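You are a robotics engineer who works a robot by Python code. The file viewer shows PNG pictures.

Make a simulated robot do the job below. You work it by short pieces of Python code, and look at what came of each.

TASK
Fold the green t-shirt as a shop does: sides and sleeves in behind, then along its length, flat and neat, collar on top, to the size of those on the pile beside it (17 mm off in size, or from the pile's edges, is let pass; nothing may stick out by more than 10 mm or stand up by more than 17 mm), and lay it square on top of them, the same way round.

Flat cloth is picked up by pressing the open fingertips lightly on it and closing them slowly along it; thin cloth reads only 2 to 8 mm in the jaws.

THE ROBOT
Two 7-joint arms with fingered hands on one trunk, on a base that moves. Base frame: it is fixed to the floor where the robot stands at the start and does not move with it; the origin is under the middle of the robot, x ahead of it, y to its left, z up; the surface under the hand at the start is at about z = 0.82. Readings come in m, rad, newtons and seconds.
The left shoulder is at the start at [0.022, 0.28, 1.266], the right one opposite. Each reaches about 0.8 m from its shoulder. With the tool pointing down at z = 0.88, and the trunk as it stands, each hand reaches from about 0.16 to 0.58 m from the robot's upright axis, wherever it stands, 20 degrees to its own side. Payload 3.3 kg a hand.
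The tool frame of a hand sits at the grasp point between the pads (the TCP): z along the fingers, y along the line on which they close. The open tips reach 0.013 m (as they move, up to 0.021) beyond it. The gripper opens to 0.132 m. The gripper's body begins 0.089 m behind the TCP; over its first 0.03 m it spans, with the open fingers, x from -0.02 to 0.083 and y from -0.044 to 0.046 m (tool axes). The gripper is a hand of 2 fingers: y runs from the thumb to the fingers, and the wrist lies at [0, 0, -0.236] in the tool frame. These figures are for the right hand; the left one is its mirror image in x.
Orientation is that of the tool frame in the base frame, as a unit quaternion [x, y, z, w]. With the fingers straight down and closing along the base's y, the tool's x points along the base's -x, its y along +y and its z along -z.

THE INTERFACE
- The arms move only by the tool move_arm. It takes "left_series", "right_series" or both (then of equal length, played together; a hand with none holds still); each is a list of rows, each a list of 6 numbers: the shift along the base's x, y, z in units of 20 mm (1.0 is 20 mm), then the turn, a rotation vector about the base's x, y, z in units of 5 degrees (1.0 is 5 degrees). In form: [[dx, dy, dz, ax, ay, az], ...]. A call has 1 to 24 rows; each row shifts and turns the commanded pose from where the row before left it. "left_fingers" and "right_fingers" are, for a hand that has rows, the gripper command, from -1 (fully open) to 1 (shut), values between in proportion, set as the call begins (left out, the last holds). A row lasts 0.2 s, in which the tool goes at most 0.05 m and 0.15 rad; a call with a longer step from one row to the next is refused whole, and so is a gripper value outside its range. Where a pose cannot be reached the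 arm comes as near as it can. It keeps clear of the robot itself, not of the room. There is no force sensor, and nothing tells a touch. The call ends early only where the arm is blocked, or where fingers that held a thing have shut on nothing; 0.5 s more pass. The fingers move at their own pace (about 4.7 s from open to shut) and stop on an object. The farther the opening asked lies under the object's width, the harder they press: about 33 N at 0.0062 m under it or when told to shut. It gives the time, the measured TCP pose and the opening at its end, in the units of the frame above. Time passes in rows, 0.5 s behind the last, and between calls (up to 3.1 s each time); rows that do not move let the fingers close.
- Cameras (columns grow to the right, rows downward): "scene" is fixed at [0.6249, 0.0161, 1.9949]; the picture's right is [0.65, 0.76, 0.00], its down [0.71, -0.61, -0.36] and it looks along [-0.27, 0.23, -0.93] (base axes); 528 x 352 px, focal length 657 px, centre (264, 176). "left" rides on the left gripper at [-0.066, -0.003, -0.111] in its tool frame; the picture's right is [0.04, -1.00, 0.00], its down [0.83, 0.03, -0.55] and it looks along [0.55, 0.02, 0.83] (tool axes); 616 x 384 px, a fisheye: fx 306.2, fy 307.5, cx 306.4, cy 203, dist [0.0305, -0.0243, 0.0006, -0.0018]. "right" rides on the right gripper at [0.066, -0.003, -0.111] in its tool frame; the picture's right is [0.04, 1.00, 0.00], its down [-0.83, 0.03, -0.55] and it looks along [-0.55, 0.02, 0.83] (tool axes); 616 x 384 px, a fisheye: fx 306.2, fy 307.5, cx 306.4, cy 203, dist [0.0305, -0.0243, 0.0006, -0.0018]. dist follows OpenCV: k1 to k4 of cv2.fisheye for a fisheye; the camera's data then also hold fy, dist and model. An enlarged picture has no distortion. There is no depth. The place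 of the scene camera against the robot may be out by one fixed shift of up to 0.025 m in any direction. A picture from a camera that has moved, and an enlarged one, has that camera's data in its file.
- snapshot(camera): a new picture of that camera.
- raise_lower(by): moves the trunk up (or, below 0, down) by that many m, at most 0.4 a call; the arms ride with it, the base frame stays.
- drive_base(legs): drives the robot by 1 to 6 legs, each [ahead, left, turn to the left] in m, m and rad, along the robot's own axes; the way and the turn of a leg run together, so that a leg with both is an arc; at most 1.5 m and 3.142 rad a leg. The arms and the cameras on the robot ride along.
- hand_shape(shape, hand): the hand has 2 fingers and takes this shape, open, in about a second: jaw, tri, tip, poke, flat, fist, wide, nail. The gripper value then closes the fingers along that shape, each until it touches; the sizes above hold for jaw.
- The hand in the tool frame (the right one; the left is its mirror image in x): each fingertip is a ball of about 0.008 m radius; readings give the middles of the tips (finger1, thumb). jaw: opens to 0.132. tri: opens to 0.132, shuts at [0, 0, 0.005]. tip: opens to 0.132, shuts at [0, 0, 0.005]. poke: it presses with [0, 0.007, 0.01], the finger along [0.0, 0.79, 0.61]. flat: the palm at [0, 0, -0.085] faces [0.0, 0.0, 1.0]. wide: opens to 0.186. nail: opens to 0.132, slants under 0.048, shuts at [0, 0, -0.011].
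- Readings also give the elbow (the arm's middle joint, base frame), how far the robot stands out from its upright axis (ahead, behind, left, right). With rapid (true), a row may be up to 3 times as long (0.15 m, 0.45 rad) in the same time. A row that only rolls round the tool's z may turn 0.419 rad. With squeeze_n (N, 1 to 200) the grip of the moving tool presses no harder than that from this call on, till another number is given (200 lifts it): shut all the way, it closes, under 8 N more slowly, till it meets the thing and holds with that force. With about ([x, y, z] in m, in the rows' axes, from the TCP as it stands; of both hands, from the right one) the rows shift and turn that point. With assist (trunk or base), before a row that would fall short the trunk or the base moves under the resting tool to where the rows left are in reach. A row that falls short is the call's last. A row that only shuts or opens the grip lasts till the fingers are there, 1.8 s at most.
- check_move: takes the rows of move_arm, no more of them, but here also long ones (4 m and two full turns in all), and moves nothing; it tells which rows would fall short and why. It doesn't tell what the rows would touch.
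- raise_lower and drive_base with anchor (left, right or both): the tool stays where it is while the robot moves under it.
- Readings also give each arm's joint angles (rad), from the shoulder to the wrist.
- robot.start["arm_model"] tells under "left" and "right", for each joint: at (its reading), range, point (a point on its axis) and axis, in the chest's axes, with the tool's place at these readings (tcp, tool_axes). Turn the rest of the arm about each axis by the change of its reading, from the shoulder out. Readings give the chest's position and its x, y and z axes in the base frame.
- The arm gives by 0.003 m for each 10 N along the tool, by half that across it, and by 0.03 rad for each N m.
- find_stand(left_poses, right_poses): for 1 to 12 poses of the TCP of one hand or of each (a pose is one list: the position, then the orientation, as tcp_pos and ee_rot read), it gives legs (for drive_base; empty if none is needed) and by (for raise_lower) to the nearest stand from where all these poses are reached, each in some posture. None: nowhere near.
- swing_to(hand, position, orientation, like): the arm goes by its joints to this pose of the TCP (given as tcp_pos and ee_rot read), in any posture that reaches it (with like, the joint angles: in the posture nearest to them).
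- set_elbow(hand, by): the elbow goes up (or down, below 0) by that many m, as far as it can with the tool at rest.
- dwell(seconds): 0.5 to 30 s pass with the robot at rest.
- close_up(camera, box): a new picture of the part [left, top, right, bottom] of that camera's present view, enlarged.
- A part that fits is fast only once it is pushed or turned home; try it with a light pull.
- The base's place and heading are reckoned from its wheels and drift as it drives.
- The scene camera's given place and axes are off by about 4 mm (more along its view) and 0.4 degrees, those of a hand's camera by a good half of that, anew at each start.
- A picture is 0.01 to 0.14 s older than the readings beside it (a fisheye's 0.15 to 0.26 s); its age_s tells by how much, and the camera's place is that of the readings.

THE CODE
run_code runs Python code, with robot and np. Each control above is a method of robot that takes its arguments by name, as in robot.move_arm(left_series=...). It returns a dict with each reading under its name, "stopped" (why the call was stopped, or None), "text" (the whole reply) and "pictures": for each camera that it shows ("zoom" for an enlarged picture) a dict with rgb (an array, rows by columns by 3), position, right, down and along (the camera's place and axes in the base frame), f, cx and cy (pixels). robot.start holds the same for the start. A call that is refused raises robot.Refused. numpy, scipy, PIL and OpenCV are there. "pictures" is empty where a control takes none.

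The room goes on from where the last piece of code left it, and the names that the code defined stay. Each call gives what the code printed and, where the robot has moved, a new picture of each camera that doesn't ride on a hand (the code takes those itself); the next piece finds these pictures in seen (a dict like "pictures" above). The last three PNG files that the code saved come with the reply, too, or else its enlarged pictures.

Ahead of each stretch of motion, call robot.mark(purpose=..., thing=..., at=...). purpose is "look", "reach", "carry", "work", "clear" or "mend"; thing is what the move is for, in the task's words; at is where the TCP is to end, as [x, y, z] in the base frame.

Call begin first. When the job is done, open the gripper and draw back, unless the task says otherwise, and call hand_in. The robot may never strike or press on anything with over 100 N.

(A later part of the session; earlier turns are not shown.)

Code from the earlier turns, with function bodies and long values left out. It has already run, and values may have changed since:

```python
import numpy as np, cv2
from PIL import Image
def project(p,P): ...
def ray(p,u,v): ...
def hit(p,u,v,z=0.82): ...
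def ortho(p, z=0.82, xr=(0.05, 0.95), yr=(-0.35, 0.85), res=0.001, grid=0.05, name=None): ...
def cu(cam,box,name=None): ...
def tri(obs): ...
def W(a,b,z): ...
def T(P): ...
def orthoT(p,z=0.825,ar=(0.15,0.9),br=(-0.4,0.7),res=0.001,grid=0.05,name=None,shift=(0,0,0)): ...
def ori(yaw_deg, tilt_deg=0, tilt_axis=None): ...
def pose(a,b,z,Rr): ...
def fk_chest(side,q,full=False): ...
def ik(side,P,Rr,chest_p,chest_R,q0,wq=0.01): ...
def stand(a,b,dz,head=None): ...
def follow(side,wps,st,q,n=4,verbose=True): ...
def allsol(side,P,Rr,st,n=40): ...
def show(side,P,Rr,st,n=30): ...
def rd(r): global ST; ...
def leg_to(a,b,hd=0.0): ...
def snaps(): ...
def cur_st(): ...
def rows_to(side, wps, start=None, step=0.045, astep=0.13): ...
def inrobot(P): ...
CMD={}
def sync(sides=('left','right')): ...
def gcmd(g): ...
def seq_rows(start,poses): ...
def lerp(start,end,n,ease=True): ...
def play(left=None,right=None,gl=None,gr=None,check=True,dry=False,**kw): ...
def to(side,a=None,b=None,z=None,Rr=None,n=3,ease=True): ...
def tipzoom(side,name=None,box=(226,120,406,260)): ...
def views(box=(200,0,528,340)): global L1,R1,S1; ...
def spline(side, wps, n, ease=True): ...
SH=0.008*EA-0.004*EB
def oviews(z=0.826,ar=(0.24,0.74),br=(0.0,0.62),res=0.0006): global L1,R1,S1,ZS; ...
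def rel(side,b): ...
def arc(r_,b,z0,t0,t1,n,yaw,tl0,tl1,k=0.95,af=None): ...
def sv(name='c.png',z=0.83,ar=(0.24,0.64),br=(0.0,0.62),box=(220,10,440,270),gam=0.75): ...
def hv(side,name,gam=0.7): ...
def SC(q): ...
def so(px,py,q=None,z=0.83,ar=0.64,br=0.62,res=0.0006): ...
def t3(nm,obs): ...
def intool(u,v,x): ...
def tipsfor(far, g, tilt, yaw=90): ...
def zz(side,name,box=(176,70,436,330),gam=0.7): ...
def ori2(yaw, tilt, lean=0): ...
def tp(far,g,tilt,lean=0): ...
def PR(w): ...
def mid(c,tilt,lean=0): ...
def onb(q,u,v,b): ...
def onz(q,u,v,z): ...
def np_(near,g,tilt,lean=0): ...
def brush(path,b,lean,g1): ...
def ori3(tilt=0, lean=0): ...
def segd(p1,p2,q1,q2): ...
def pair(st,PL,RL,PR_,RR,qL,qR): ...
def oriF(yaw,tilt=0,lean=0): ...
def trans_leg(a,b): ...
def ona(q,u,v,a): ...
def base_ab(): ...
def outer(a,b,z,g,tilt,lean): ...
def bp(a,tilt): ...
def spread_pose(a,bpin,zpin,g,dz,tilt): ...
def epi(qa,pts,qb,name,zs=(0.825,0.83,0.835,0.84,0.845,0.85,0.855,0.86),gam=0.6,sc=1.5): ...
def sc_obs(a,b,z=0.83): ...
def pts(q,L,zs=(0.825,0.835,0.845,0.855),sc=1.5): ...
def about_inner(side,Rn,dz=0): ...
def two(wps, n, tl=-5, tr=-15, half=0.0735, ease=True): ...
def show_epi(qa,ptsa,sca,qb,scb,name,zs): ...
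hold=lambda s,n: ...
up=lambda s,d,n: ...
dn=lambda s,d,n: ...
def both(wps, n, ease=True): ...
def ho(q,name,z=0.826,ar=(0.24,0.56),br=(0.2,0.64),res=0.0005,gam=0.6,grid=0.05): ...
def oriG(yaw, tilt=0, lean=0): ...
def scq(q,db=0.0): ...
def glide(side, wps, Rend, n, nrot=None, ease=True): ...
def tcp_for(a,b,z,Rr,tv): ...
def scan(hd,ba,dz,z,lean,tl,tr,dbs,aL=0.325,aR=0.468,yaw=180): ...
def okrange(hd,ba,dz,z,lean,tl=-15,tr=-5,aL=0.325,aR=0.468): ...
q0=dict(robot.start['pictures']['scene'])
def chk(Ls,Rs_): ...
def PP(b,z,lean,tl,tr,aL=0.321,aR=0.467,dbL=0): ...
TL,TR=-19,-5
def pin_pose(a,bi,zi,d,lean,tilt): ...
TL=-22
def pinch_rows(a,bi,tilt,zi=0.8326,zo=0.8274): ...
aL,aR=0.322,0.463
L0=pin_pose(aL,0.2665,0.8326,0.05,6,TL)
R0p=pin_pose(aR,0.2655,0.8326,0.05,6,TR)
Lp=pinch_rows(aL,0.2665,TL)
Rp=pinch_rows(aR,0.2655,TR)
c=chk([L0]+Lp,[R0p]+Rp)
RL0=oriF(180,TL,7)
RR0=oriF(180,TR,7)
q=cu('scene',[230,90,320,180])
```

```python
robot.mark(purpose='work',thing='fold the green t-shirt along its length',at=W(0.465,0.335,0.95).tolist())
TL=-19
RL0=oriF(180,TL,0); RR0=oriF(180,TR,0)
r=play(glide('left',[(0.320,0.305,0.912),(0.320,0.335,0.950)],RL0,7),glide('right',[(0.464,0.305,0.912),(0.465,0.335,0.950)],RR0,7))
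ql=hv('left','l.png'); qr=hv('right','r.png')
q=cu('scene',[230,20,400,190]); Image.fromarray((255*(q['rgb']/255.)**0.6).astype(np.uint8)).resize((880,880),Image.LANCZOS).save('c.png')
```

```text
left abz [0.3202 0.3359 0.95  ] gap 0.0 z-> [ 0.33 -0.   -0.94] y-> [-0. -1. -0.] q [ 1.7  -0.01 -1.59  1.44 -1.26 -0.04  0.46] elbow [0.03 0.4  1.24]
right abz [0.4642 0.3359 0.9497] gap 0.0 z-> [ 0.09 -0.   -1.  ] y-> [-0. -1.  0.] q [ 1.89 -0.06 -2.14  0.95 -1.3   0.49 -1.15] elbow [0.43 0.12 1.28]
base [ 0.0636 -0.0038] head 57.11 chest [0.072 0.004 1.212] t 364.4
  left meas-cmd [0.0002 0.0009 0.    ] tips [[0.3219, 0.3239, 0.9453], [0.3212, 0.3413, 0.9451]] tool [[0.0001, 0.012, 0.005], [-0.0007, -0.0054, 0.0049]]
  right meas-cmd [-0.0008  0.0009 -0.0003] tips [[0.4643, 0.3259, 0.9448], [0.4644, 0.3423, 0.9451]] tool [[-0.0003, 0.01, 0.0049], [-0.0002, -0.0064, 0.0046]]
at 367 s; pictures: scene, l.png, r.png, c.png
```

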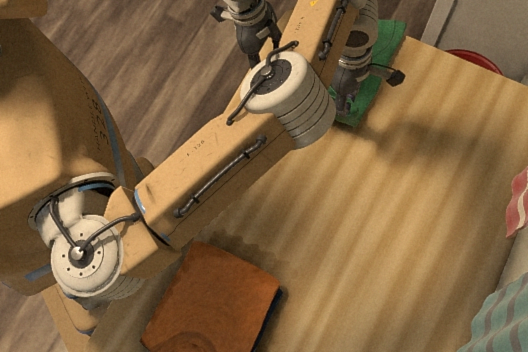

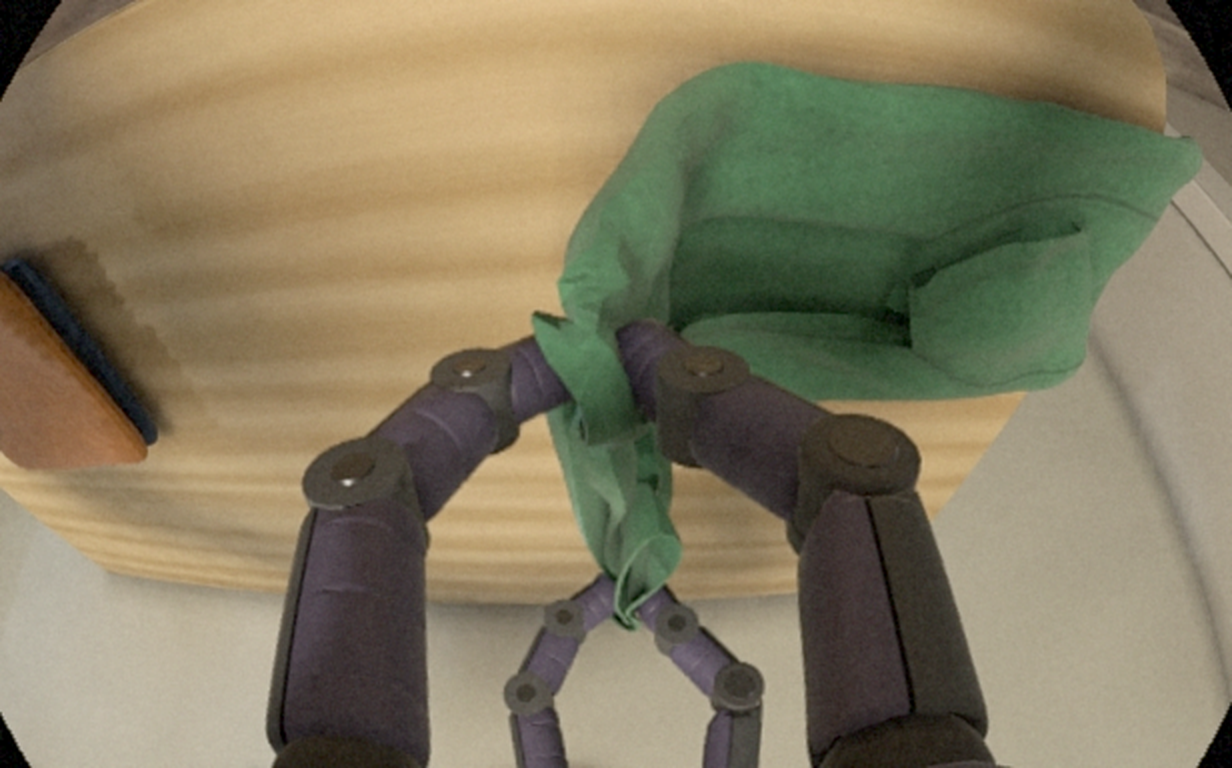

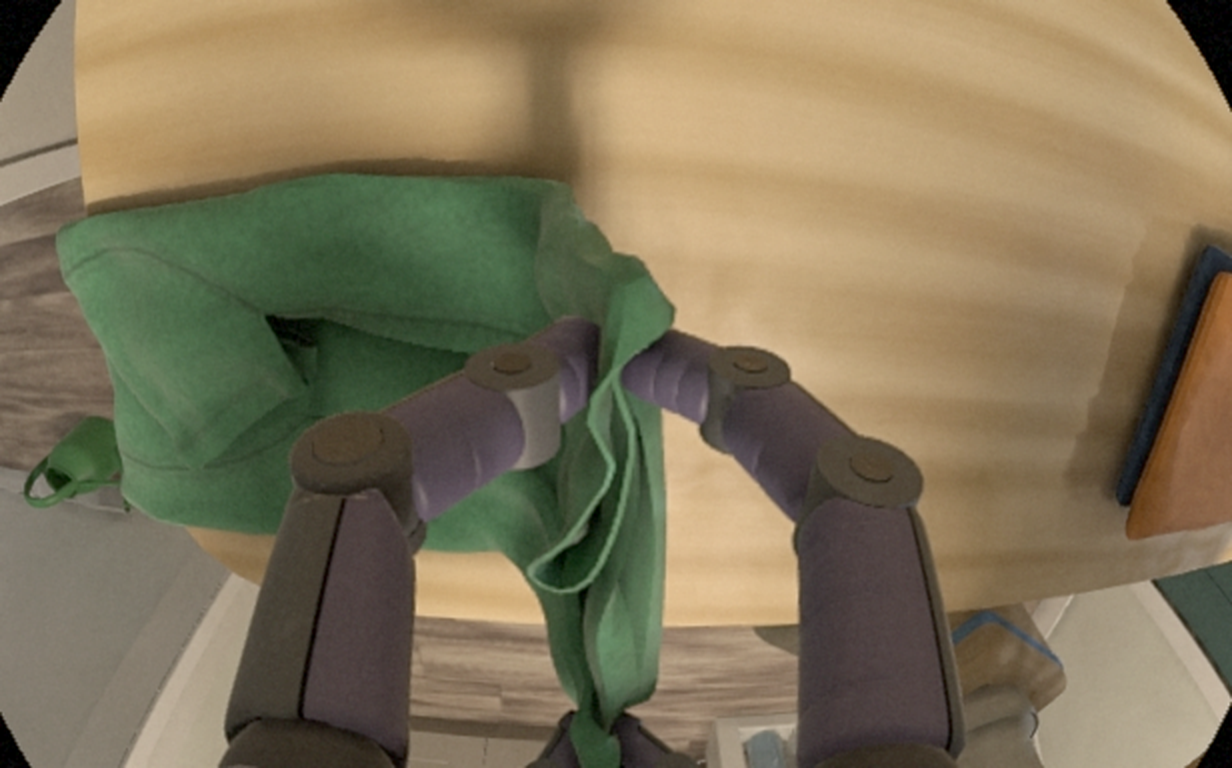

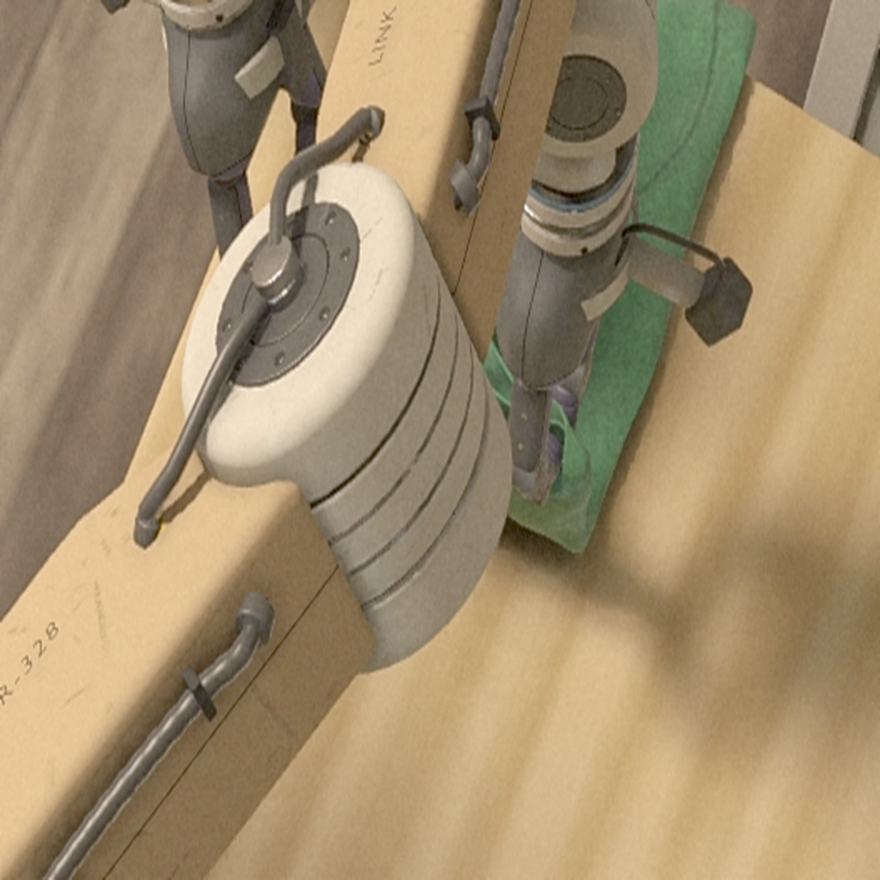

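```python
print('can',[onz(qr,u/2,v/2,z).round(2).tolist() for (u,v,z) in ((85,455,0.1),(115,430,0.0),(30,490,0.25))])
print('skirting',[onz(qr,u/2,v/2,0.0).round(2).tolist() for (u,v) in ((5,200),(78,178),(5,470),(120,505),(420,720),(560,725))])
print('left cam',[onz(ql,u/2,v/2,0.0).round(2).tolist() for (u,v) in ((1175,125),(1228,180))])
t3('far shoulder',[(ql,1083/2,368/2),(qr,57/2,237/2)]); t3('near shoulder',[(ql,1200/2,150/2),(qr,123/2,497/2)])
print('table end',onz(qr,84/2,205/2,0.82).round(3),onz(qr,76/2,60/2,0.82).round(3),onz(ql,1020/2,400/2,0.82).round(3),onz(ql,1165/2,125/2,0.82).round(3))
ho(qr,'a.png',z=0.828,ar=(0.24,0.54),br=(0.30,0.70)); ho(ql,'b.png',z=0.828,ar=(0.24,0.54),br=(0.30,0.70))
```

```text
can [[-0.19, 1.63, 0.1], [-0.17, 1.59, 0.0], [-0.21, 1.74, 0.25]]
skirting [[0.47, 1.84, 0.0], [0.47, 1.51, 0.0], [-0.37, 2.29, 0.0], [-0.42, 1.7, 0.0], [-1.23, 0.88, 0.0], [-1.19, 0.43, 0.0]]
left cam [[0.59, 1.64, 0.0], [0.69, 1.97, 0.0]]
far shoulder [0.4784 0.6419 0.8179] [0.0027 0.0027]
near shoulder [0.3076 0.6464 0.8158] [0.0022 0.0022]
table end [0.494 0.606 0.82 ] [0.571 0.604 0.82 ] [0.511 0.605 0.82 ] [0.299 0.6   0.82 ]
at 367 s; pictures: a.png, b.png
```

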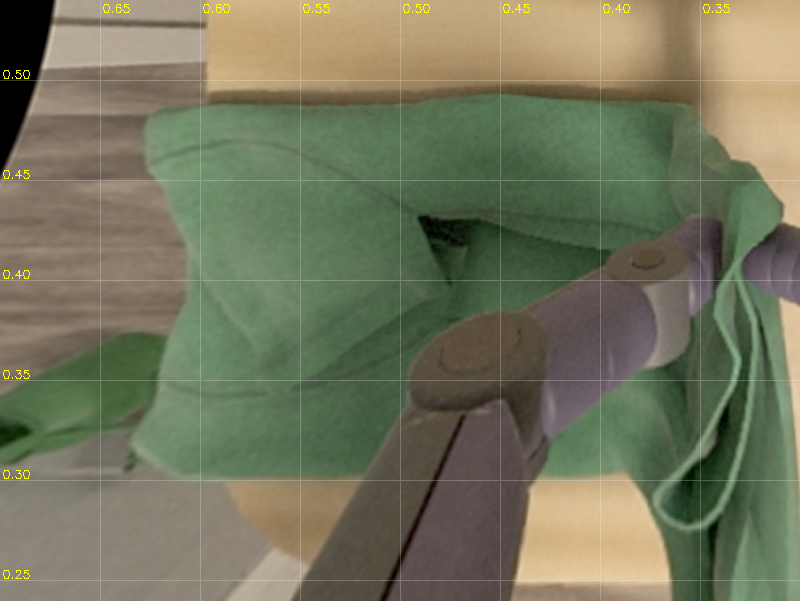

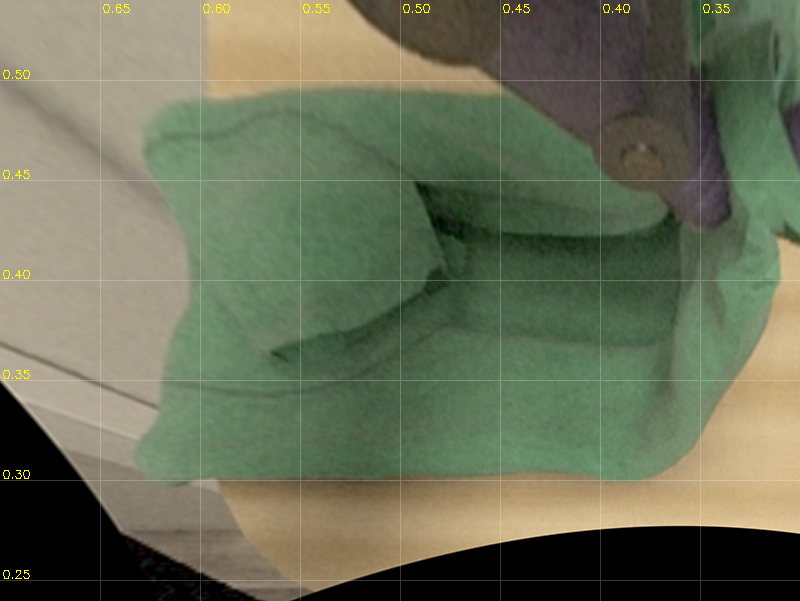

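```python
orthoT(q0,z=0.824,ar=(0.30,0.76),br=(-0.02,0.56),res=0.0006,name='a.png',shift=SH)
for k in ('Zs','ZS','S1','S2','Z1','Z2','Z3','Z4','Za','Zb','Zc','Zq'):
    v=globals()[k]; print(k,v['rgb'].shape,T(v['position']).round(2),round(v['f']))
```

```text
Zs (352, 528, 3) [ 0.58 -0.22  1.99] 1778
ZS (352, 528, 3) [ 0.58 -0.22  1.99] 1652
S1 (352, 528, 3) [ 0.58 -0.22  1.99] 657
S2 (352, 528, 3) [ 0.58 -0.22  1.99] 2890
Z1 (616, 616, 3) [0.53 0.2  1.25] 236
Z2 (352, 528, 3) [ 0.58 -0.22  1.99] 792
Z3 (616, 616, 3) [ 0.27 -0.09  1.19] 272
Z4 (616, 616, 3) [0.53 0.2  1.25] 206
Za (352, 528, 3) [ 0.58 -0.22  1.99] 1284
Zb (616, 616, 3) [ 0.11 -0.36  1.08] 252
Zc (616, 616, 3) [0.47 0.62 1.25] 408
Zq (352, 528, 3) [ 0.58 -0.22  1.99] 2569
at 367 s; pictures: a.png
```

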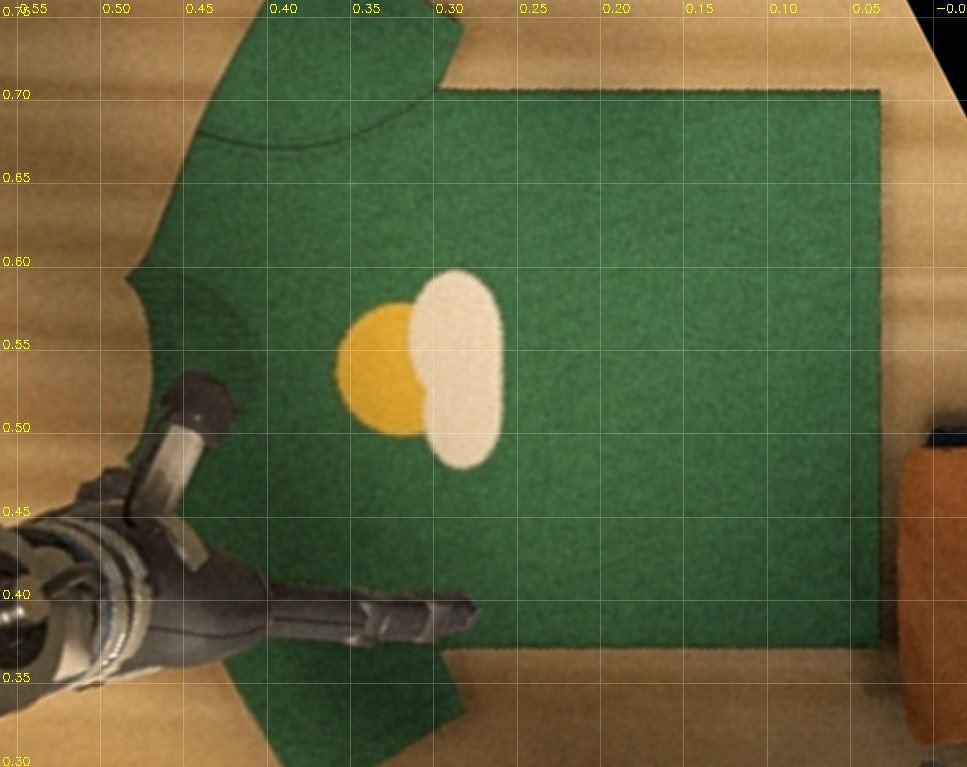

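```python
robot.mark(purpose='work',thing='fold the green t-shirt along its length',at=W(0.465,0.53,0.95).tolist())
a0,b0=base_ab()
r=robot.drive_base(legs=[trans_leg(0.066,b0+0.195)]); rd(r); sync()
ql=hv('left','l.png'); qr=hv('right','r.png')
```

```text
left abz [0.3224 0.5305 0.9499] gap 0.0 z-> [ 0.33 -0.   -0.94] y-> [-0. -1.  0.] q [ 1.7  -0.01 -1.59  1.44 -1.26 -0.04  0.46] elbow [0.03 0.59 1.24]
right abz [0.4674 0.53   0.9493] gap 0.0 z-> [ 0.09 -0.   -1.  ] y-> [-0. -1.  0.] q [ 1.89 -0.06 -2.14  0.95 -1.3   0.5  -1.15] elbow [0.44 0.32 1.28]
base [0.0684 0.1913] head 57.46 chest [0.075 0.199 1.212] t 369.6
at 370 s; pictures: scene, l.png, r.png
```

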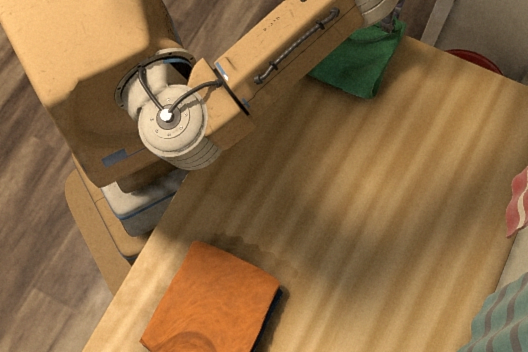

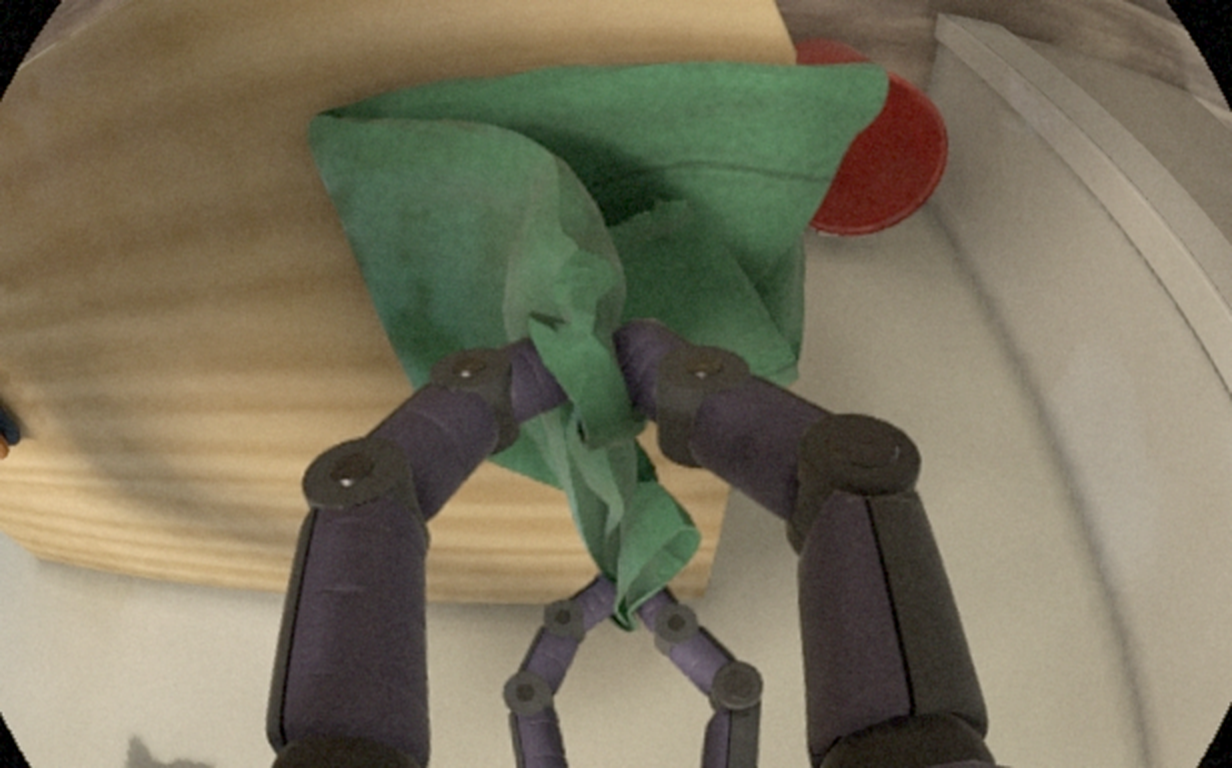

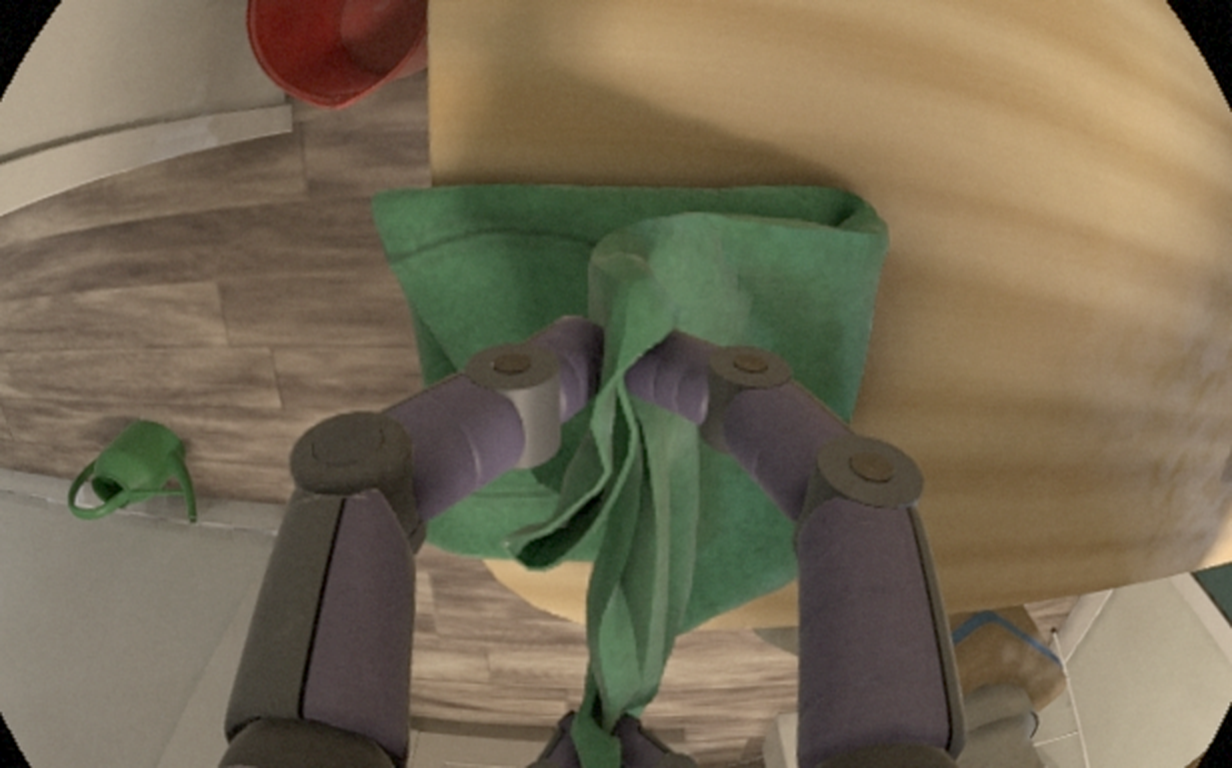

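```python
t3('skirting end top',[(ql,940/2,38/2),(qr,290/2,106/2)]); t3('skirting end bottom',[(ql,940/2,15/2),(qr,292/2,131/2)])
print([onz(qr,u/2,v/2,0.0).round(2).tolist() for (u,v) in ((292,131),(150,160),(5,212))])
print('table end',onz(qr,431/2,170/2,0.82).round(4),onz(qr,428/2,20/2,0.82).round(4),onz(ql,793/2,55/2,0.82).round(4),onz(ql,722/2,530/2,0.82).round(4))
print('fold near',[onz(ql,310/2,135/2,z).round(3).tolist() for z in (0.826,0.832)],'mid',[onz(ql,385/2,330/2,z).round(3).tolist() for z in (0.826,0.832)],'far',[onz(qr,887/2,240/2,z).round(3).tolist() for z in (0.826,0.832)])
ho(qr,'a.png',z=0.828,ar=(0.24,0.54),br=(0.35,0.70)); ho(ql,'b.png',z=0.828,ar=(0.24,0.54),br=(0.35,0.70))
```

```text
skirting end top [ 5.3480e-01  1.1124e+00 -7.0000e-04] [0.0052 0.0052]
skirting end bottom [0.4884 1.1031 0.006 ] [0.0014 0.0014]
[[0.49, 1.1, 0.0], [0.48, 1.46, 0.0], [0.44, 2.04, 0.0]]
table end [0.4939 0.6026 0.82  ] [0.5548 0.6032 0.82  ] [0.3009 0.597  0.82  ] [0.6744 0.6061 0.82  ]
fold near [[0.317, 0.414, 0.826], [0.314, 0.418, 0.832]] mid [[0.427, 0.413, 0.826], [0.421, 0.417, 0.832]] far [[0.476, 0.413, 0.826], [0.477, 0.416, 0.832]]
at 370 s; pictures: a.png, b.png
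```

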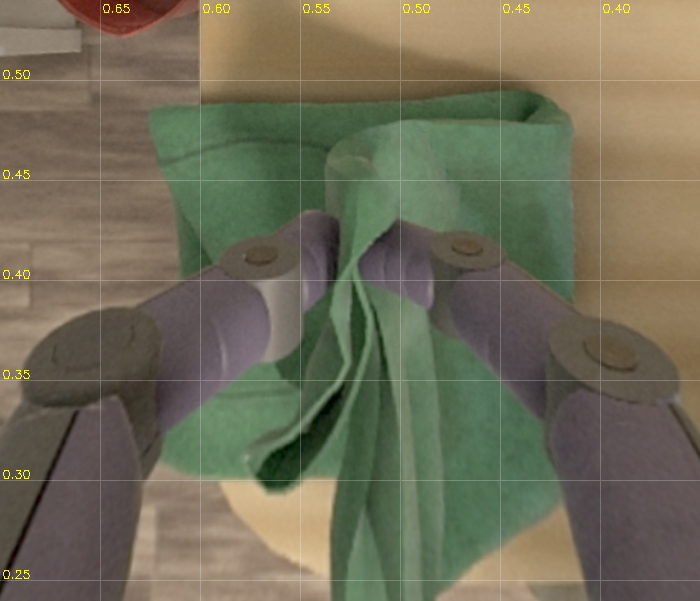

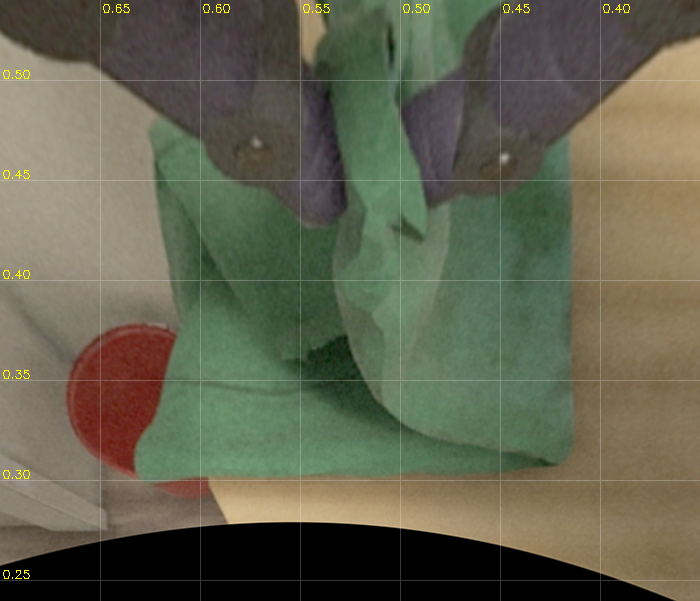

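```python
a0,b0=base_ab()
r=robot.drive_base(legs=[trans_leg(0.067,b0+0.130)],anchor='both'); rd(r); sync()
if not r['stopped']:
    RL0=oriF(180,TL,-17); RR0=oriF(180,TR,-17)
    r=play(glide('left',[(0.318,0.555,0.940),(0.316,0.575,0.915)],RL0,6),glide('right',[(0.463,0.555,0.940),(0.461,0.575,0.915)],RR0,6))
ql=hv('left','l.png'); qr=hv('right','r.png')
```

```text
left abz [0.3222 0.5293 0.9497] gap 0.0 z-> [ 0.33 -0.   -0.94] y-> [ 0. -1.  0.] q [ 1.69 -0.26 -1.54  1.61 -1.36 -0.17  0.86] elbow [0.08 0.67 1.24]
right abz [0.467  0.5281 0.9489] gap 0.0 z-> [ 0.09 -0.   -1.  ] y-> [ 0. -1.  0.] q [ 1.96  0.43 -1.93  1.85 -1.35  0.2  -0.75] elbow [0.54 0.36 1.3 ]
base [0.0722 0.3215] head 57.23 chest [0.074 0.326 1.212] t 373.3
left abz [0.3155 0.5753 0.9145] gap 0.0 z-> [ 0.33 -0.27 -0.9 ] y-> [ 0.   -0.96  0.29] q [ 1.55  0.01 -1.59  1.52 -1.12  0.04  0.55] elbow [0.02 0.72 1.2 ]
right abz [0.4609 0.577  0.9154] gap 0.0 z-> [ 0.09 -0.29 -0.95] y-> [-0.   -0.96  0.29] q [ 1.89 -0.12 -2.38  1.06 -1.3   0.73 -1.11] elbow [0.42 0.45 1.27]
base [0.0721 0.3214] head 57.23 chest [0.073 0.327 1.211] t 376.0
  left meas-cmd [-0.0005  0.0003 -0.0005] tips [[0.3172, 0.5625, 0.9135], [0.3164, 0.5791, 0.9083]] tool [[0.0001, 0.012, 0.005], [-0.0007, -0.0054, 0.0049]]
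  right meas-cmd [-0.0001  0.002   0.0004] tips [[0.461, 0.566, 0.9136], [0.4611, 0.5818, 0.9091]] tool [[-0.0003, 0.01, 0.0049], [-0.0002, -0.0064, 0.0046]]
at 376 s; pictures: scene, l.png, r.png
```

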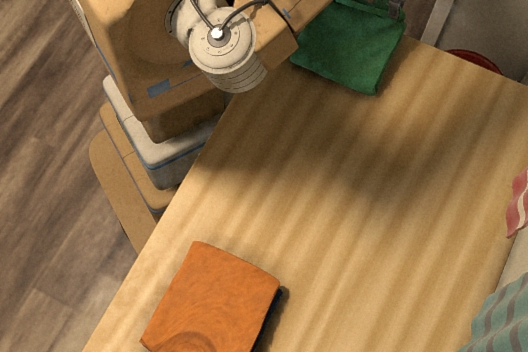

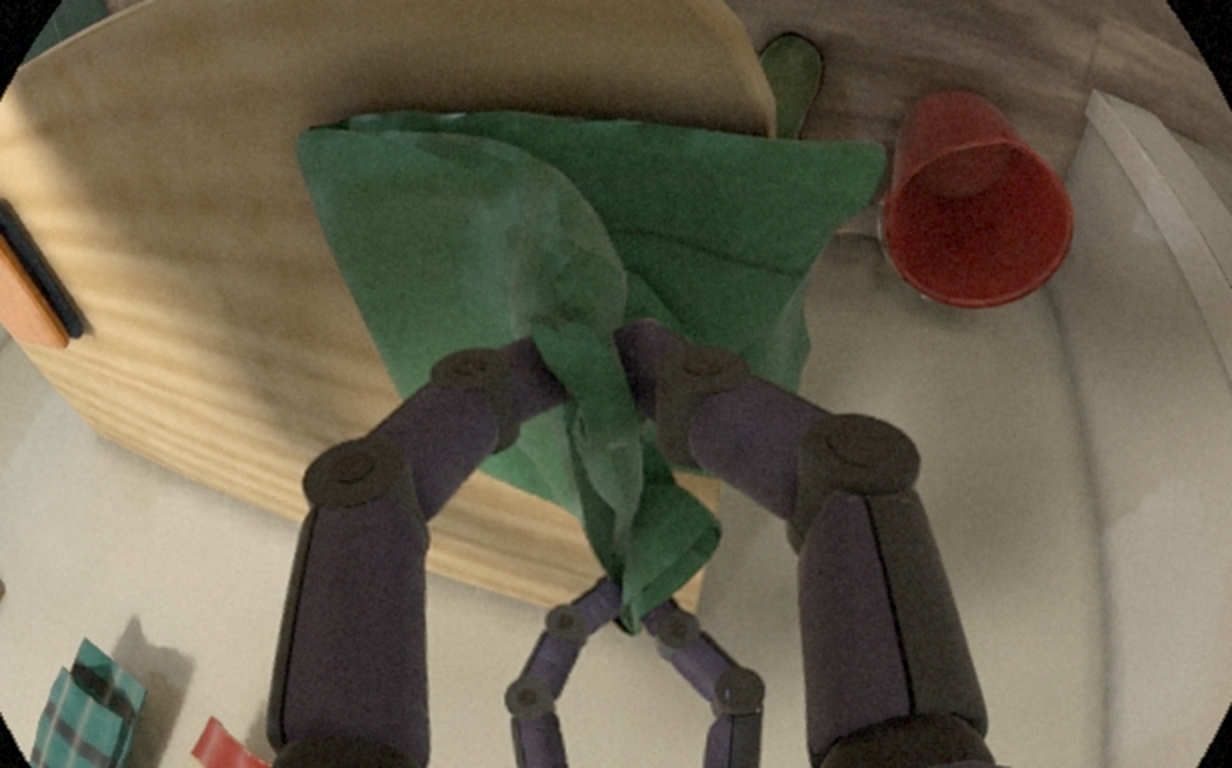

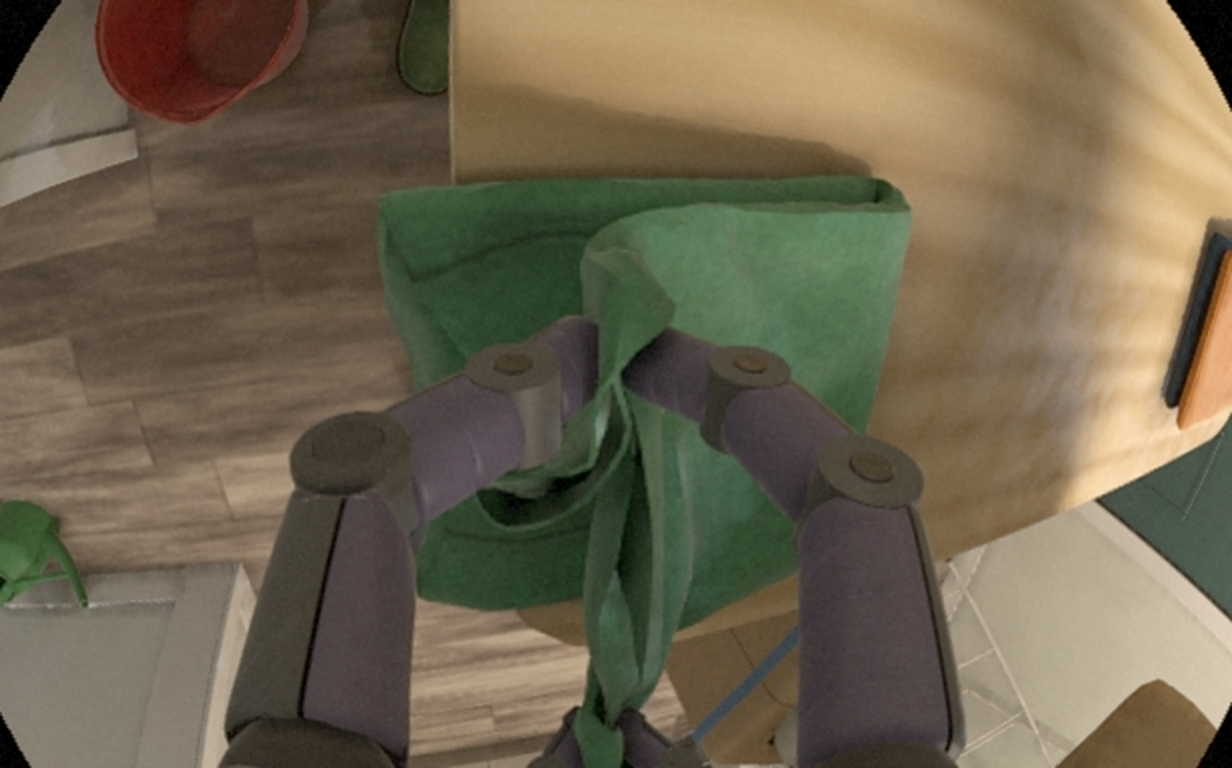

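```python
print('boot',[onz(qr,u/2,v/2,z).round(2).tolist() for (u,v,z) in ((425,92,0.03),(400,50,0.03))],[onz(ql,u/2,v/2,0.03).round(2).tolist() for (u,v) in ((795,35),)])
print('bucket',[onz(qr,u/2,v/2,z).round(2).tolist() for (u,v,z) in ((185,122,0.27),(280,70,0.0))])
print('wall corner',onz(qr,240/2,565/2,0.0).round(2))
print('table end',onz(qr,455/2,170/2,0.82).round(4),onz(qr,452/2,20/2,0.82).round(4))
t3('fold far corner',[(ql,485/2,468/2),(qr,910/2,212/2)])
ho(qr,'a.png',z=0.834,ar=(0.24,0.54),br=(0.35,0.70)); ho(ql,'b.png',z=0.834,ar=(0.24,0.54),br=(0.35,0.70)); q=sv('c.png',z=0.838,ar=(0.22,0.62),br=(0.3,0.70))
```

```text
boot [[0.53, 0.61, 0.03], [0.6, 0.64, 0.03]] [[0.52, 0.6, 0.03]]
bucket [[0.53, 0.9, 0.27], [0.59, 0.84, 0.0]]
wall corner [-0.36  1.11  0.  ]
table end [0.4928 0.6032 0.82  ] [0.5421 0.6038 0.82  ]
fold far corner [0.4892 0.471  0.8636] [0.0128 0.0128]
at 376 s; pictures: a.png, b.png, c.png
```

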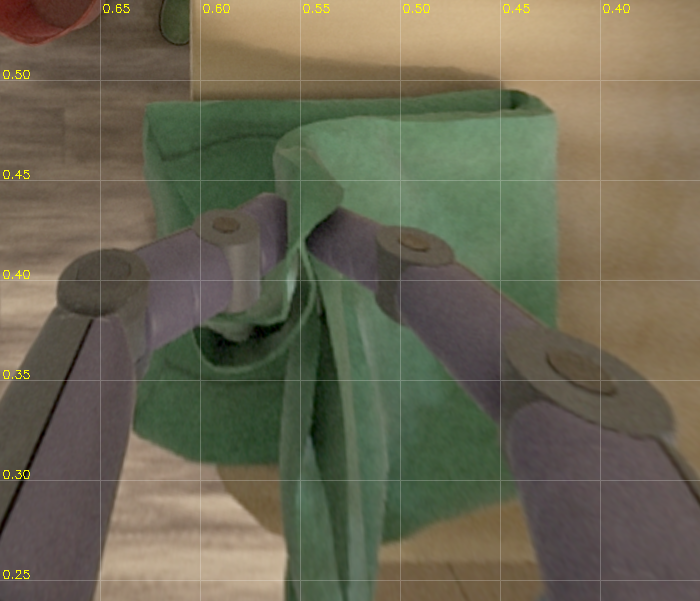

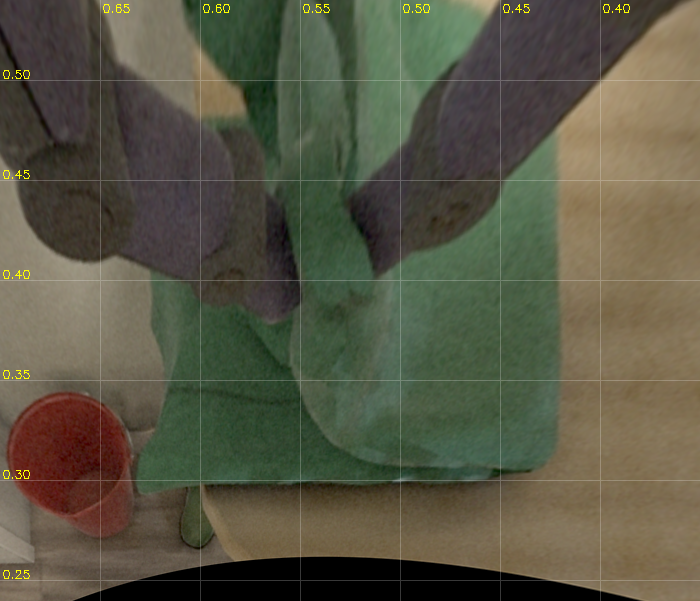

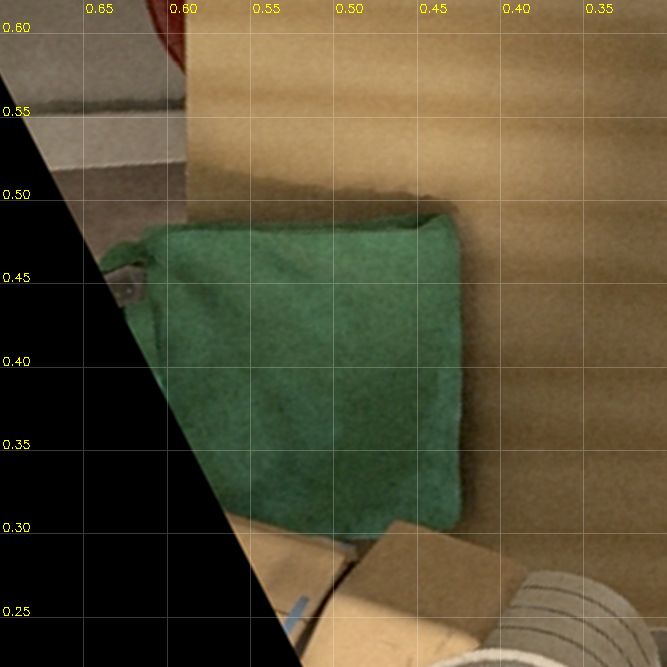

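```python
t3('far flap corner',[(ql,718/2,535/2),(qr,495/2,523/2)])
a0,b0=base_ab()
r=robot.drive_base(legs=[trans_leg(0.067,b0+0.120)],anchor='both'); rd(r); sync()
if not r['stopped']:
    RL0=oriF(180,TL,-28); RR0=oriF(180,TR,-28)
    r=play(glide('left',[(0.318,0.606,0.878)],RL0,5),glide('right',[(0.463,0.606,0.878)],RR0,5))
ql=hv('left','l.png'); qr=hv('right','r.png'); q=sv('c.png',z=0.838,ar=(0.22,0.62),br=(0.3,0.70))
```

```text
far flap corner [0.4121 0.6041 0.8981] [0.0012 0.0012]
left abz [0.3152 0.574  0.9146] gap 0.0 z-> [ 0.33 -0.27 -0.9 ] y-> [ 0.   -0.96  0.29] q [ 1.51 -0.22 -1.56  1.63 -1.16 -0.14  0.86] elbow [0.07 0.79 1.19]
right abz [0.4606 0.5746 0.9155] gap 0.0 z-> [ 0.09 -0.29 -0.95] y-> [ 0.   -0.96  0.3 ] q [ 1.97  0.32 -2.17  1.85 -1.3   0.39 -0.76] elbow [0.52 0.5  1.3 ]
base [0.0587 0.4377] head 57.63 chest [0.068 0.444 1.211] t 379.2
left abz [0.3174 0.6065 0.8775] gap 0.0 z-> [ 0.33 -0.45 -0.83] y-> [ 0.   -0.88  0.47] q [ 1.37 -0.07 -1.59  1.48 -1.01  0.02  0.58] elbow [0.03 0.82 1.15]
right abz [0.4624 0.6068 0.8778] gap 0.0 z-> [ 0.08 -0.46 -0.88] y-> [-0.   -0.89  0.47] q [ 1.83 -0.01 -2.4   1.33 -1.3   0.66 -1.02] elbow [0.45 0.56 1.26]
base [0.0587 0.4374] head 57.63 chest [0.068 0.445 1.211] t 380.6
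  left meas-cmd [-0.0006  0.0005 -0.0005] tips [[0.3191, 0.5937, 0.879], [0.3185, 0.6072, 0.8713]] tool [[0.0001, 0.012, 0.005], [-0.0006, -0.0035, 0.0052]]
  right meas-cmd [-0.0006  0.0008 -0.0002] tips [[0.4625, 0.5957, 0.8781], [0.4626, 0.6104, 0.8707]] tool [[-0.0003, 0.01, 0.0049], [-0.0002, -0.0064, 0.0046]]
at 381 s; pictures: scene, l.png, r.png, c.png
```

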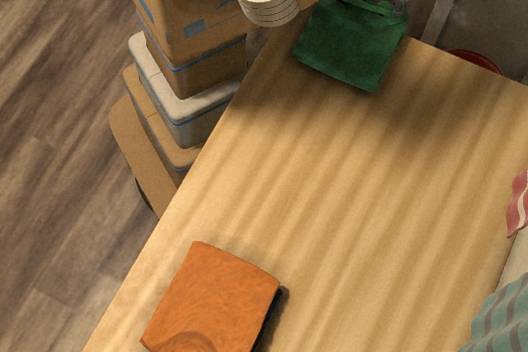

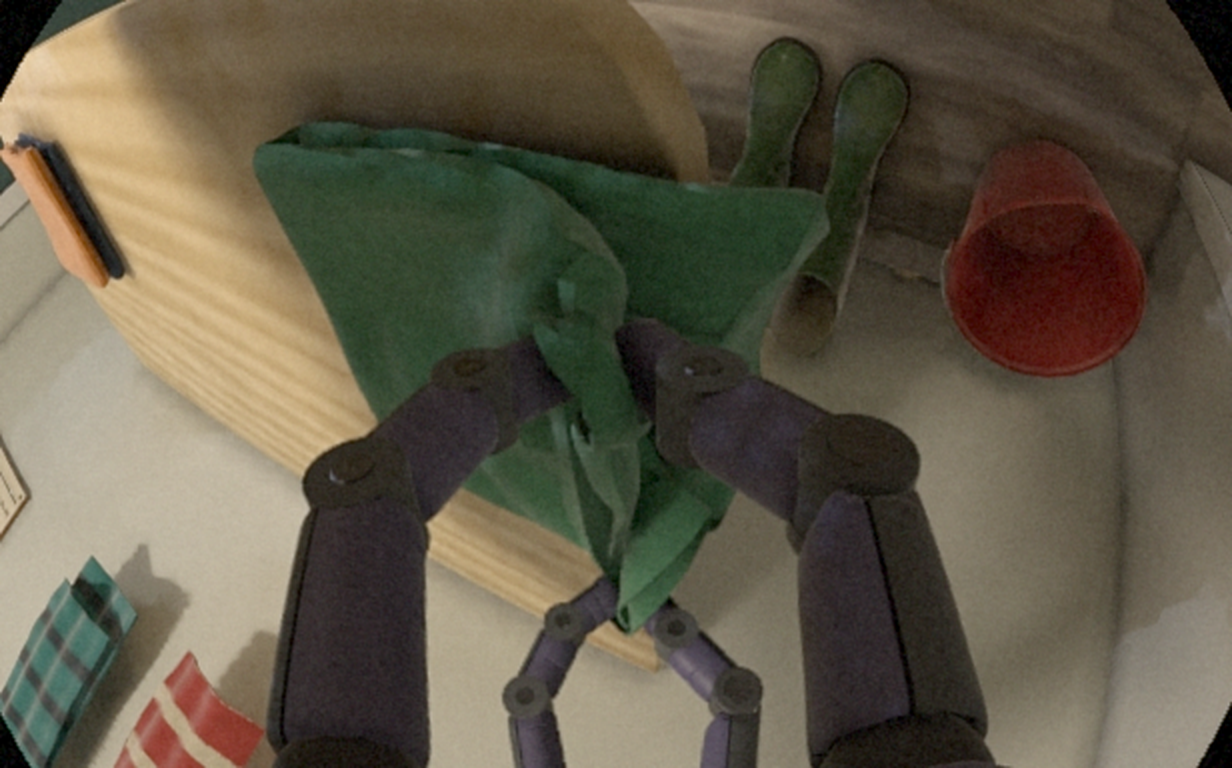

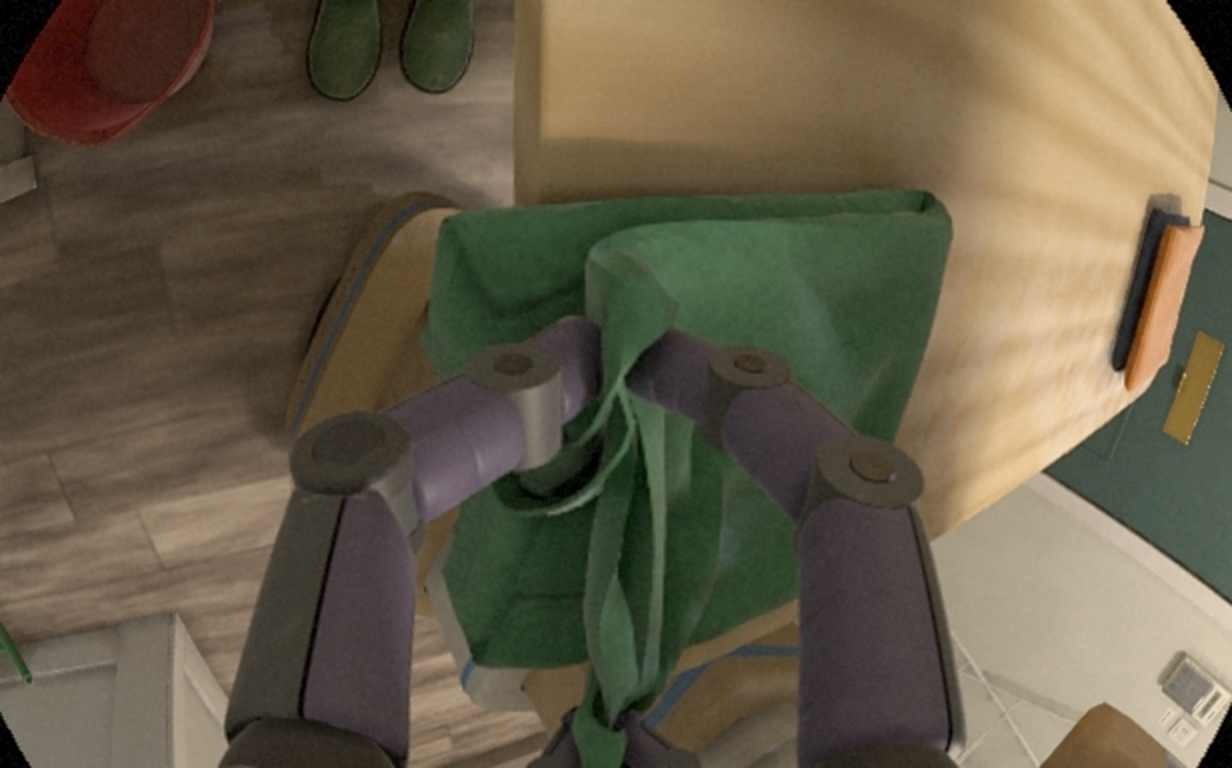

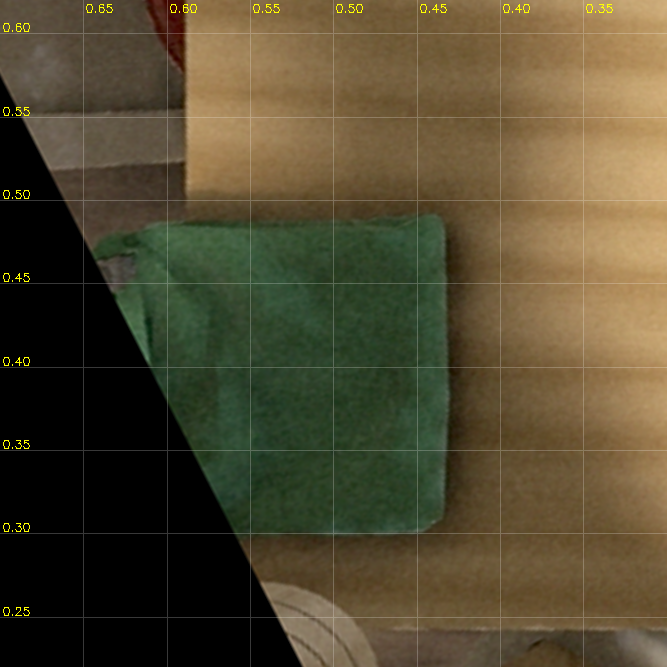

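```python
print('table end',onz(qr,541/2,190/2,0.82).round(4),onz(qr,541/2,20/2,0.82).round(4),'lower edge',onb(qr,515/2,190/2,0.603))
zl=zz('left','l.png',box=(330,60,470,280)); zr=zz('right','r.png',box=(170,80,330,350))
ho(qr,'a.png',z=0.832,ar=(0.24,0.54),br=(0.38,0.70))
print('fold',[onz(qr,u/2,v/2,0.834).round(4).tolist() for (u,v) in ((952,230),(925,350),(900,440))],[onz(ql,u/2,v/2,0.834).round(4).tolist() for (u,v) in ((255,165),(318,295),(372,410))])
```

```text
table end [0.4923 0.6008 0.82  ] [0.5389 0.6016 0.82  ] lower edge [0.4903 0.603  0.8047]
fold [[0.4789, 0.4167, 0.834], [0.4211, 0.4169, 0.834], [0.3719, 0.417, 0.834]] [[0.3232, 0.4148, 0.834], [0.3979, 0.4189, 0.834], [0.4938, 0.4133, 0.834]]
at 381 s; pictures: l.png, r.png, a.png
```

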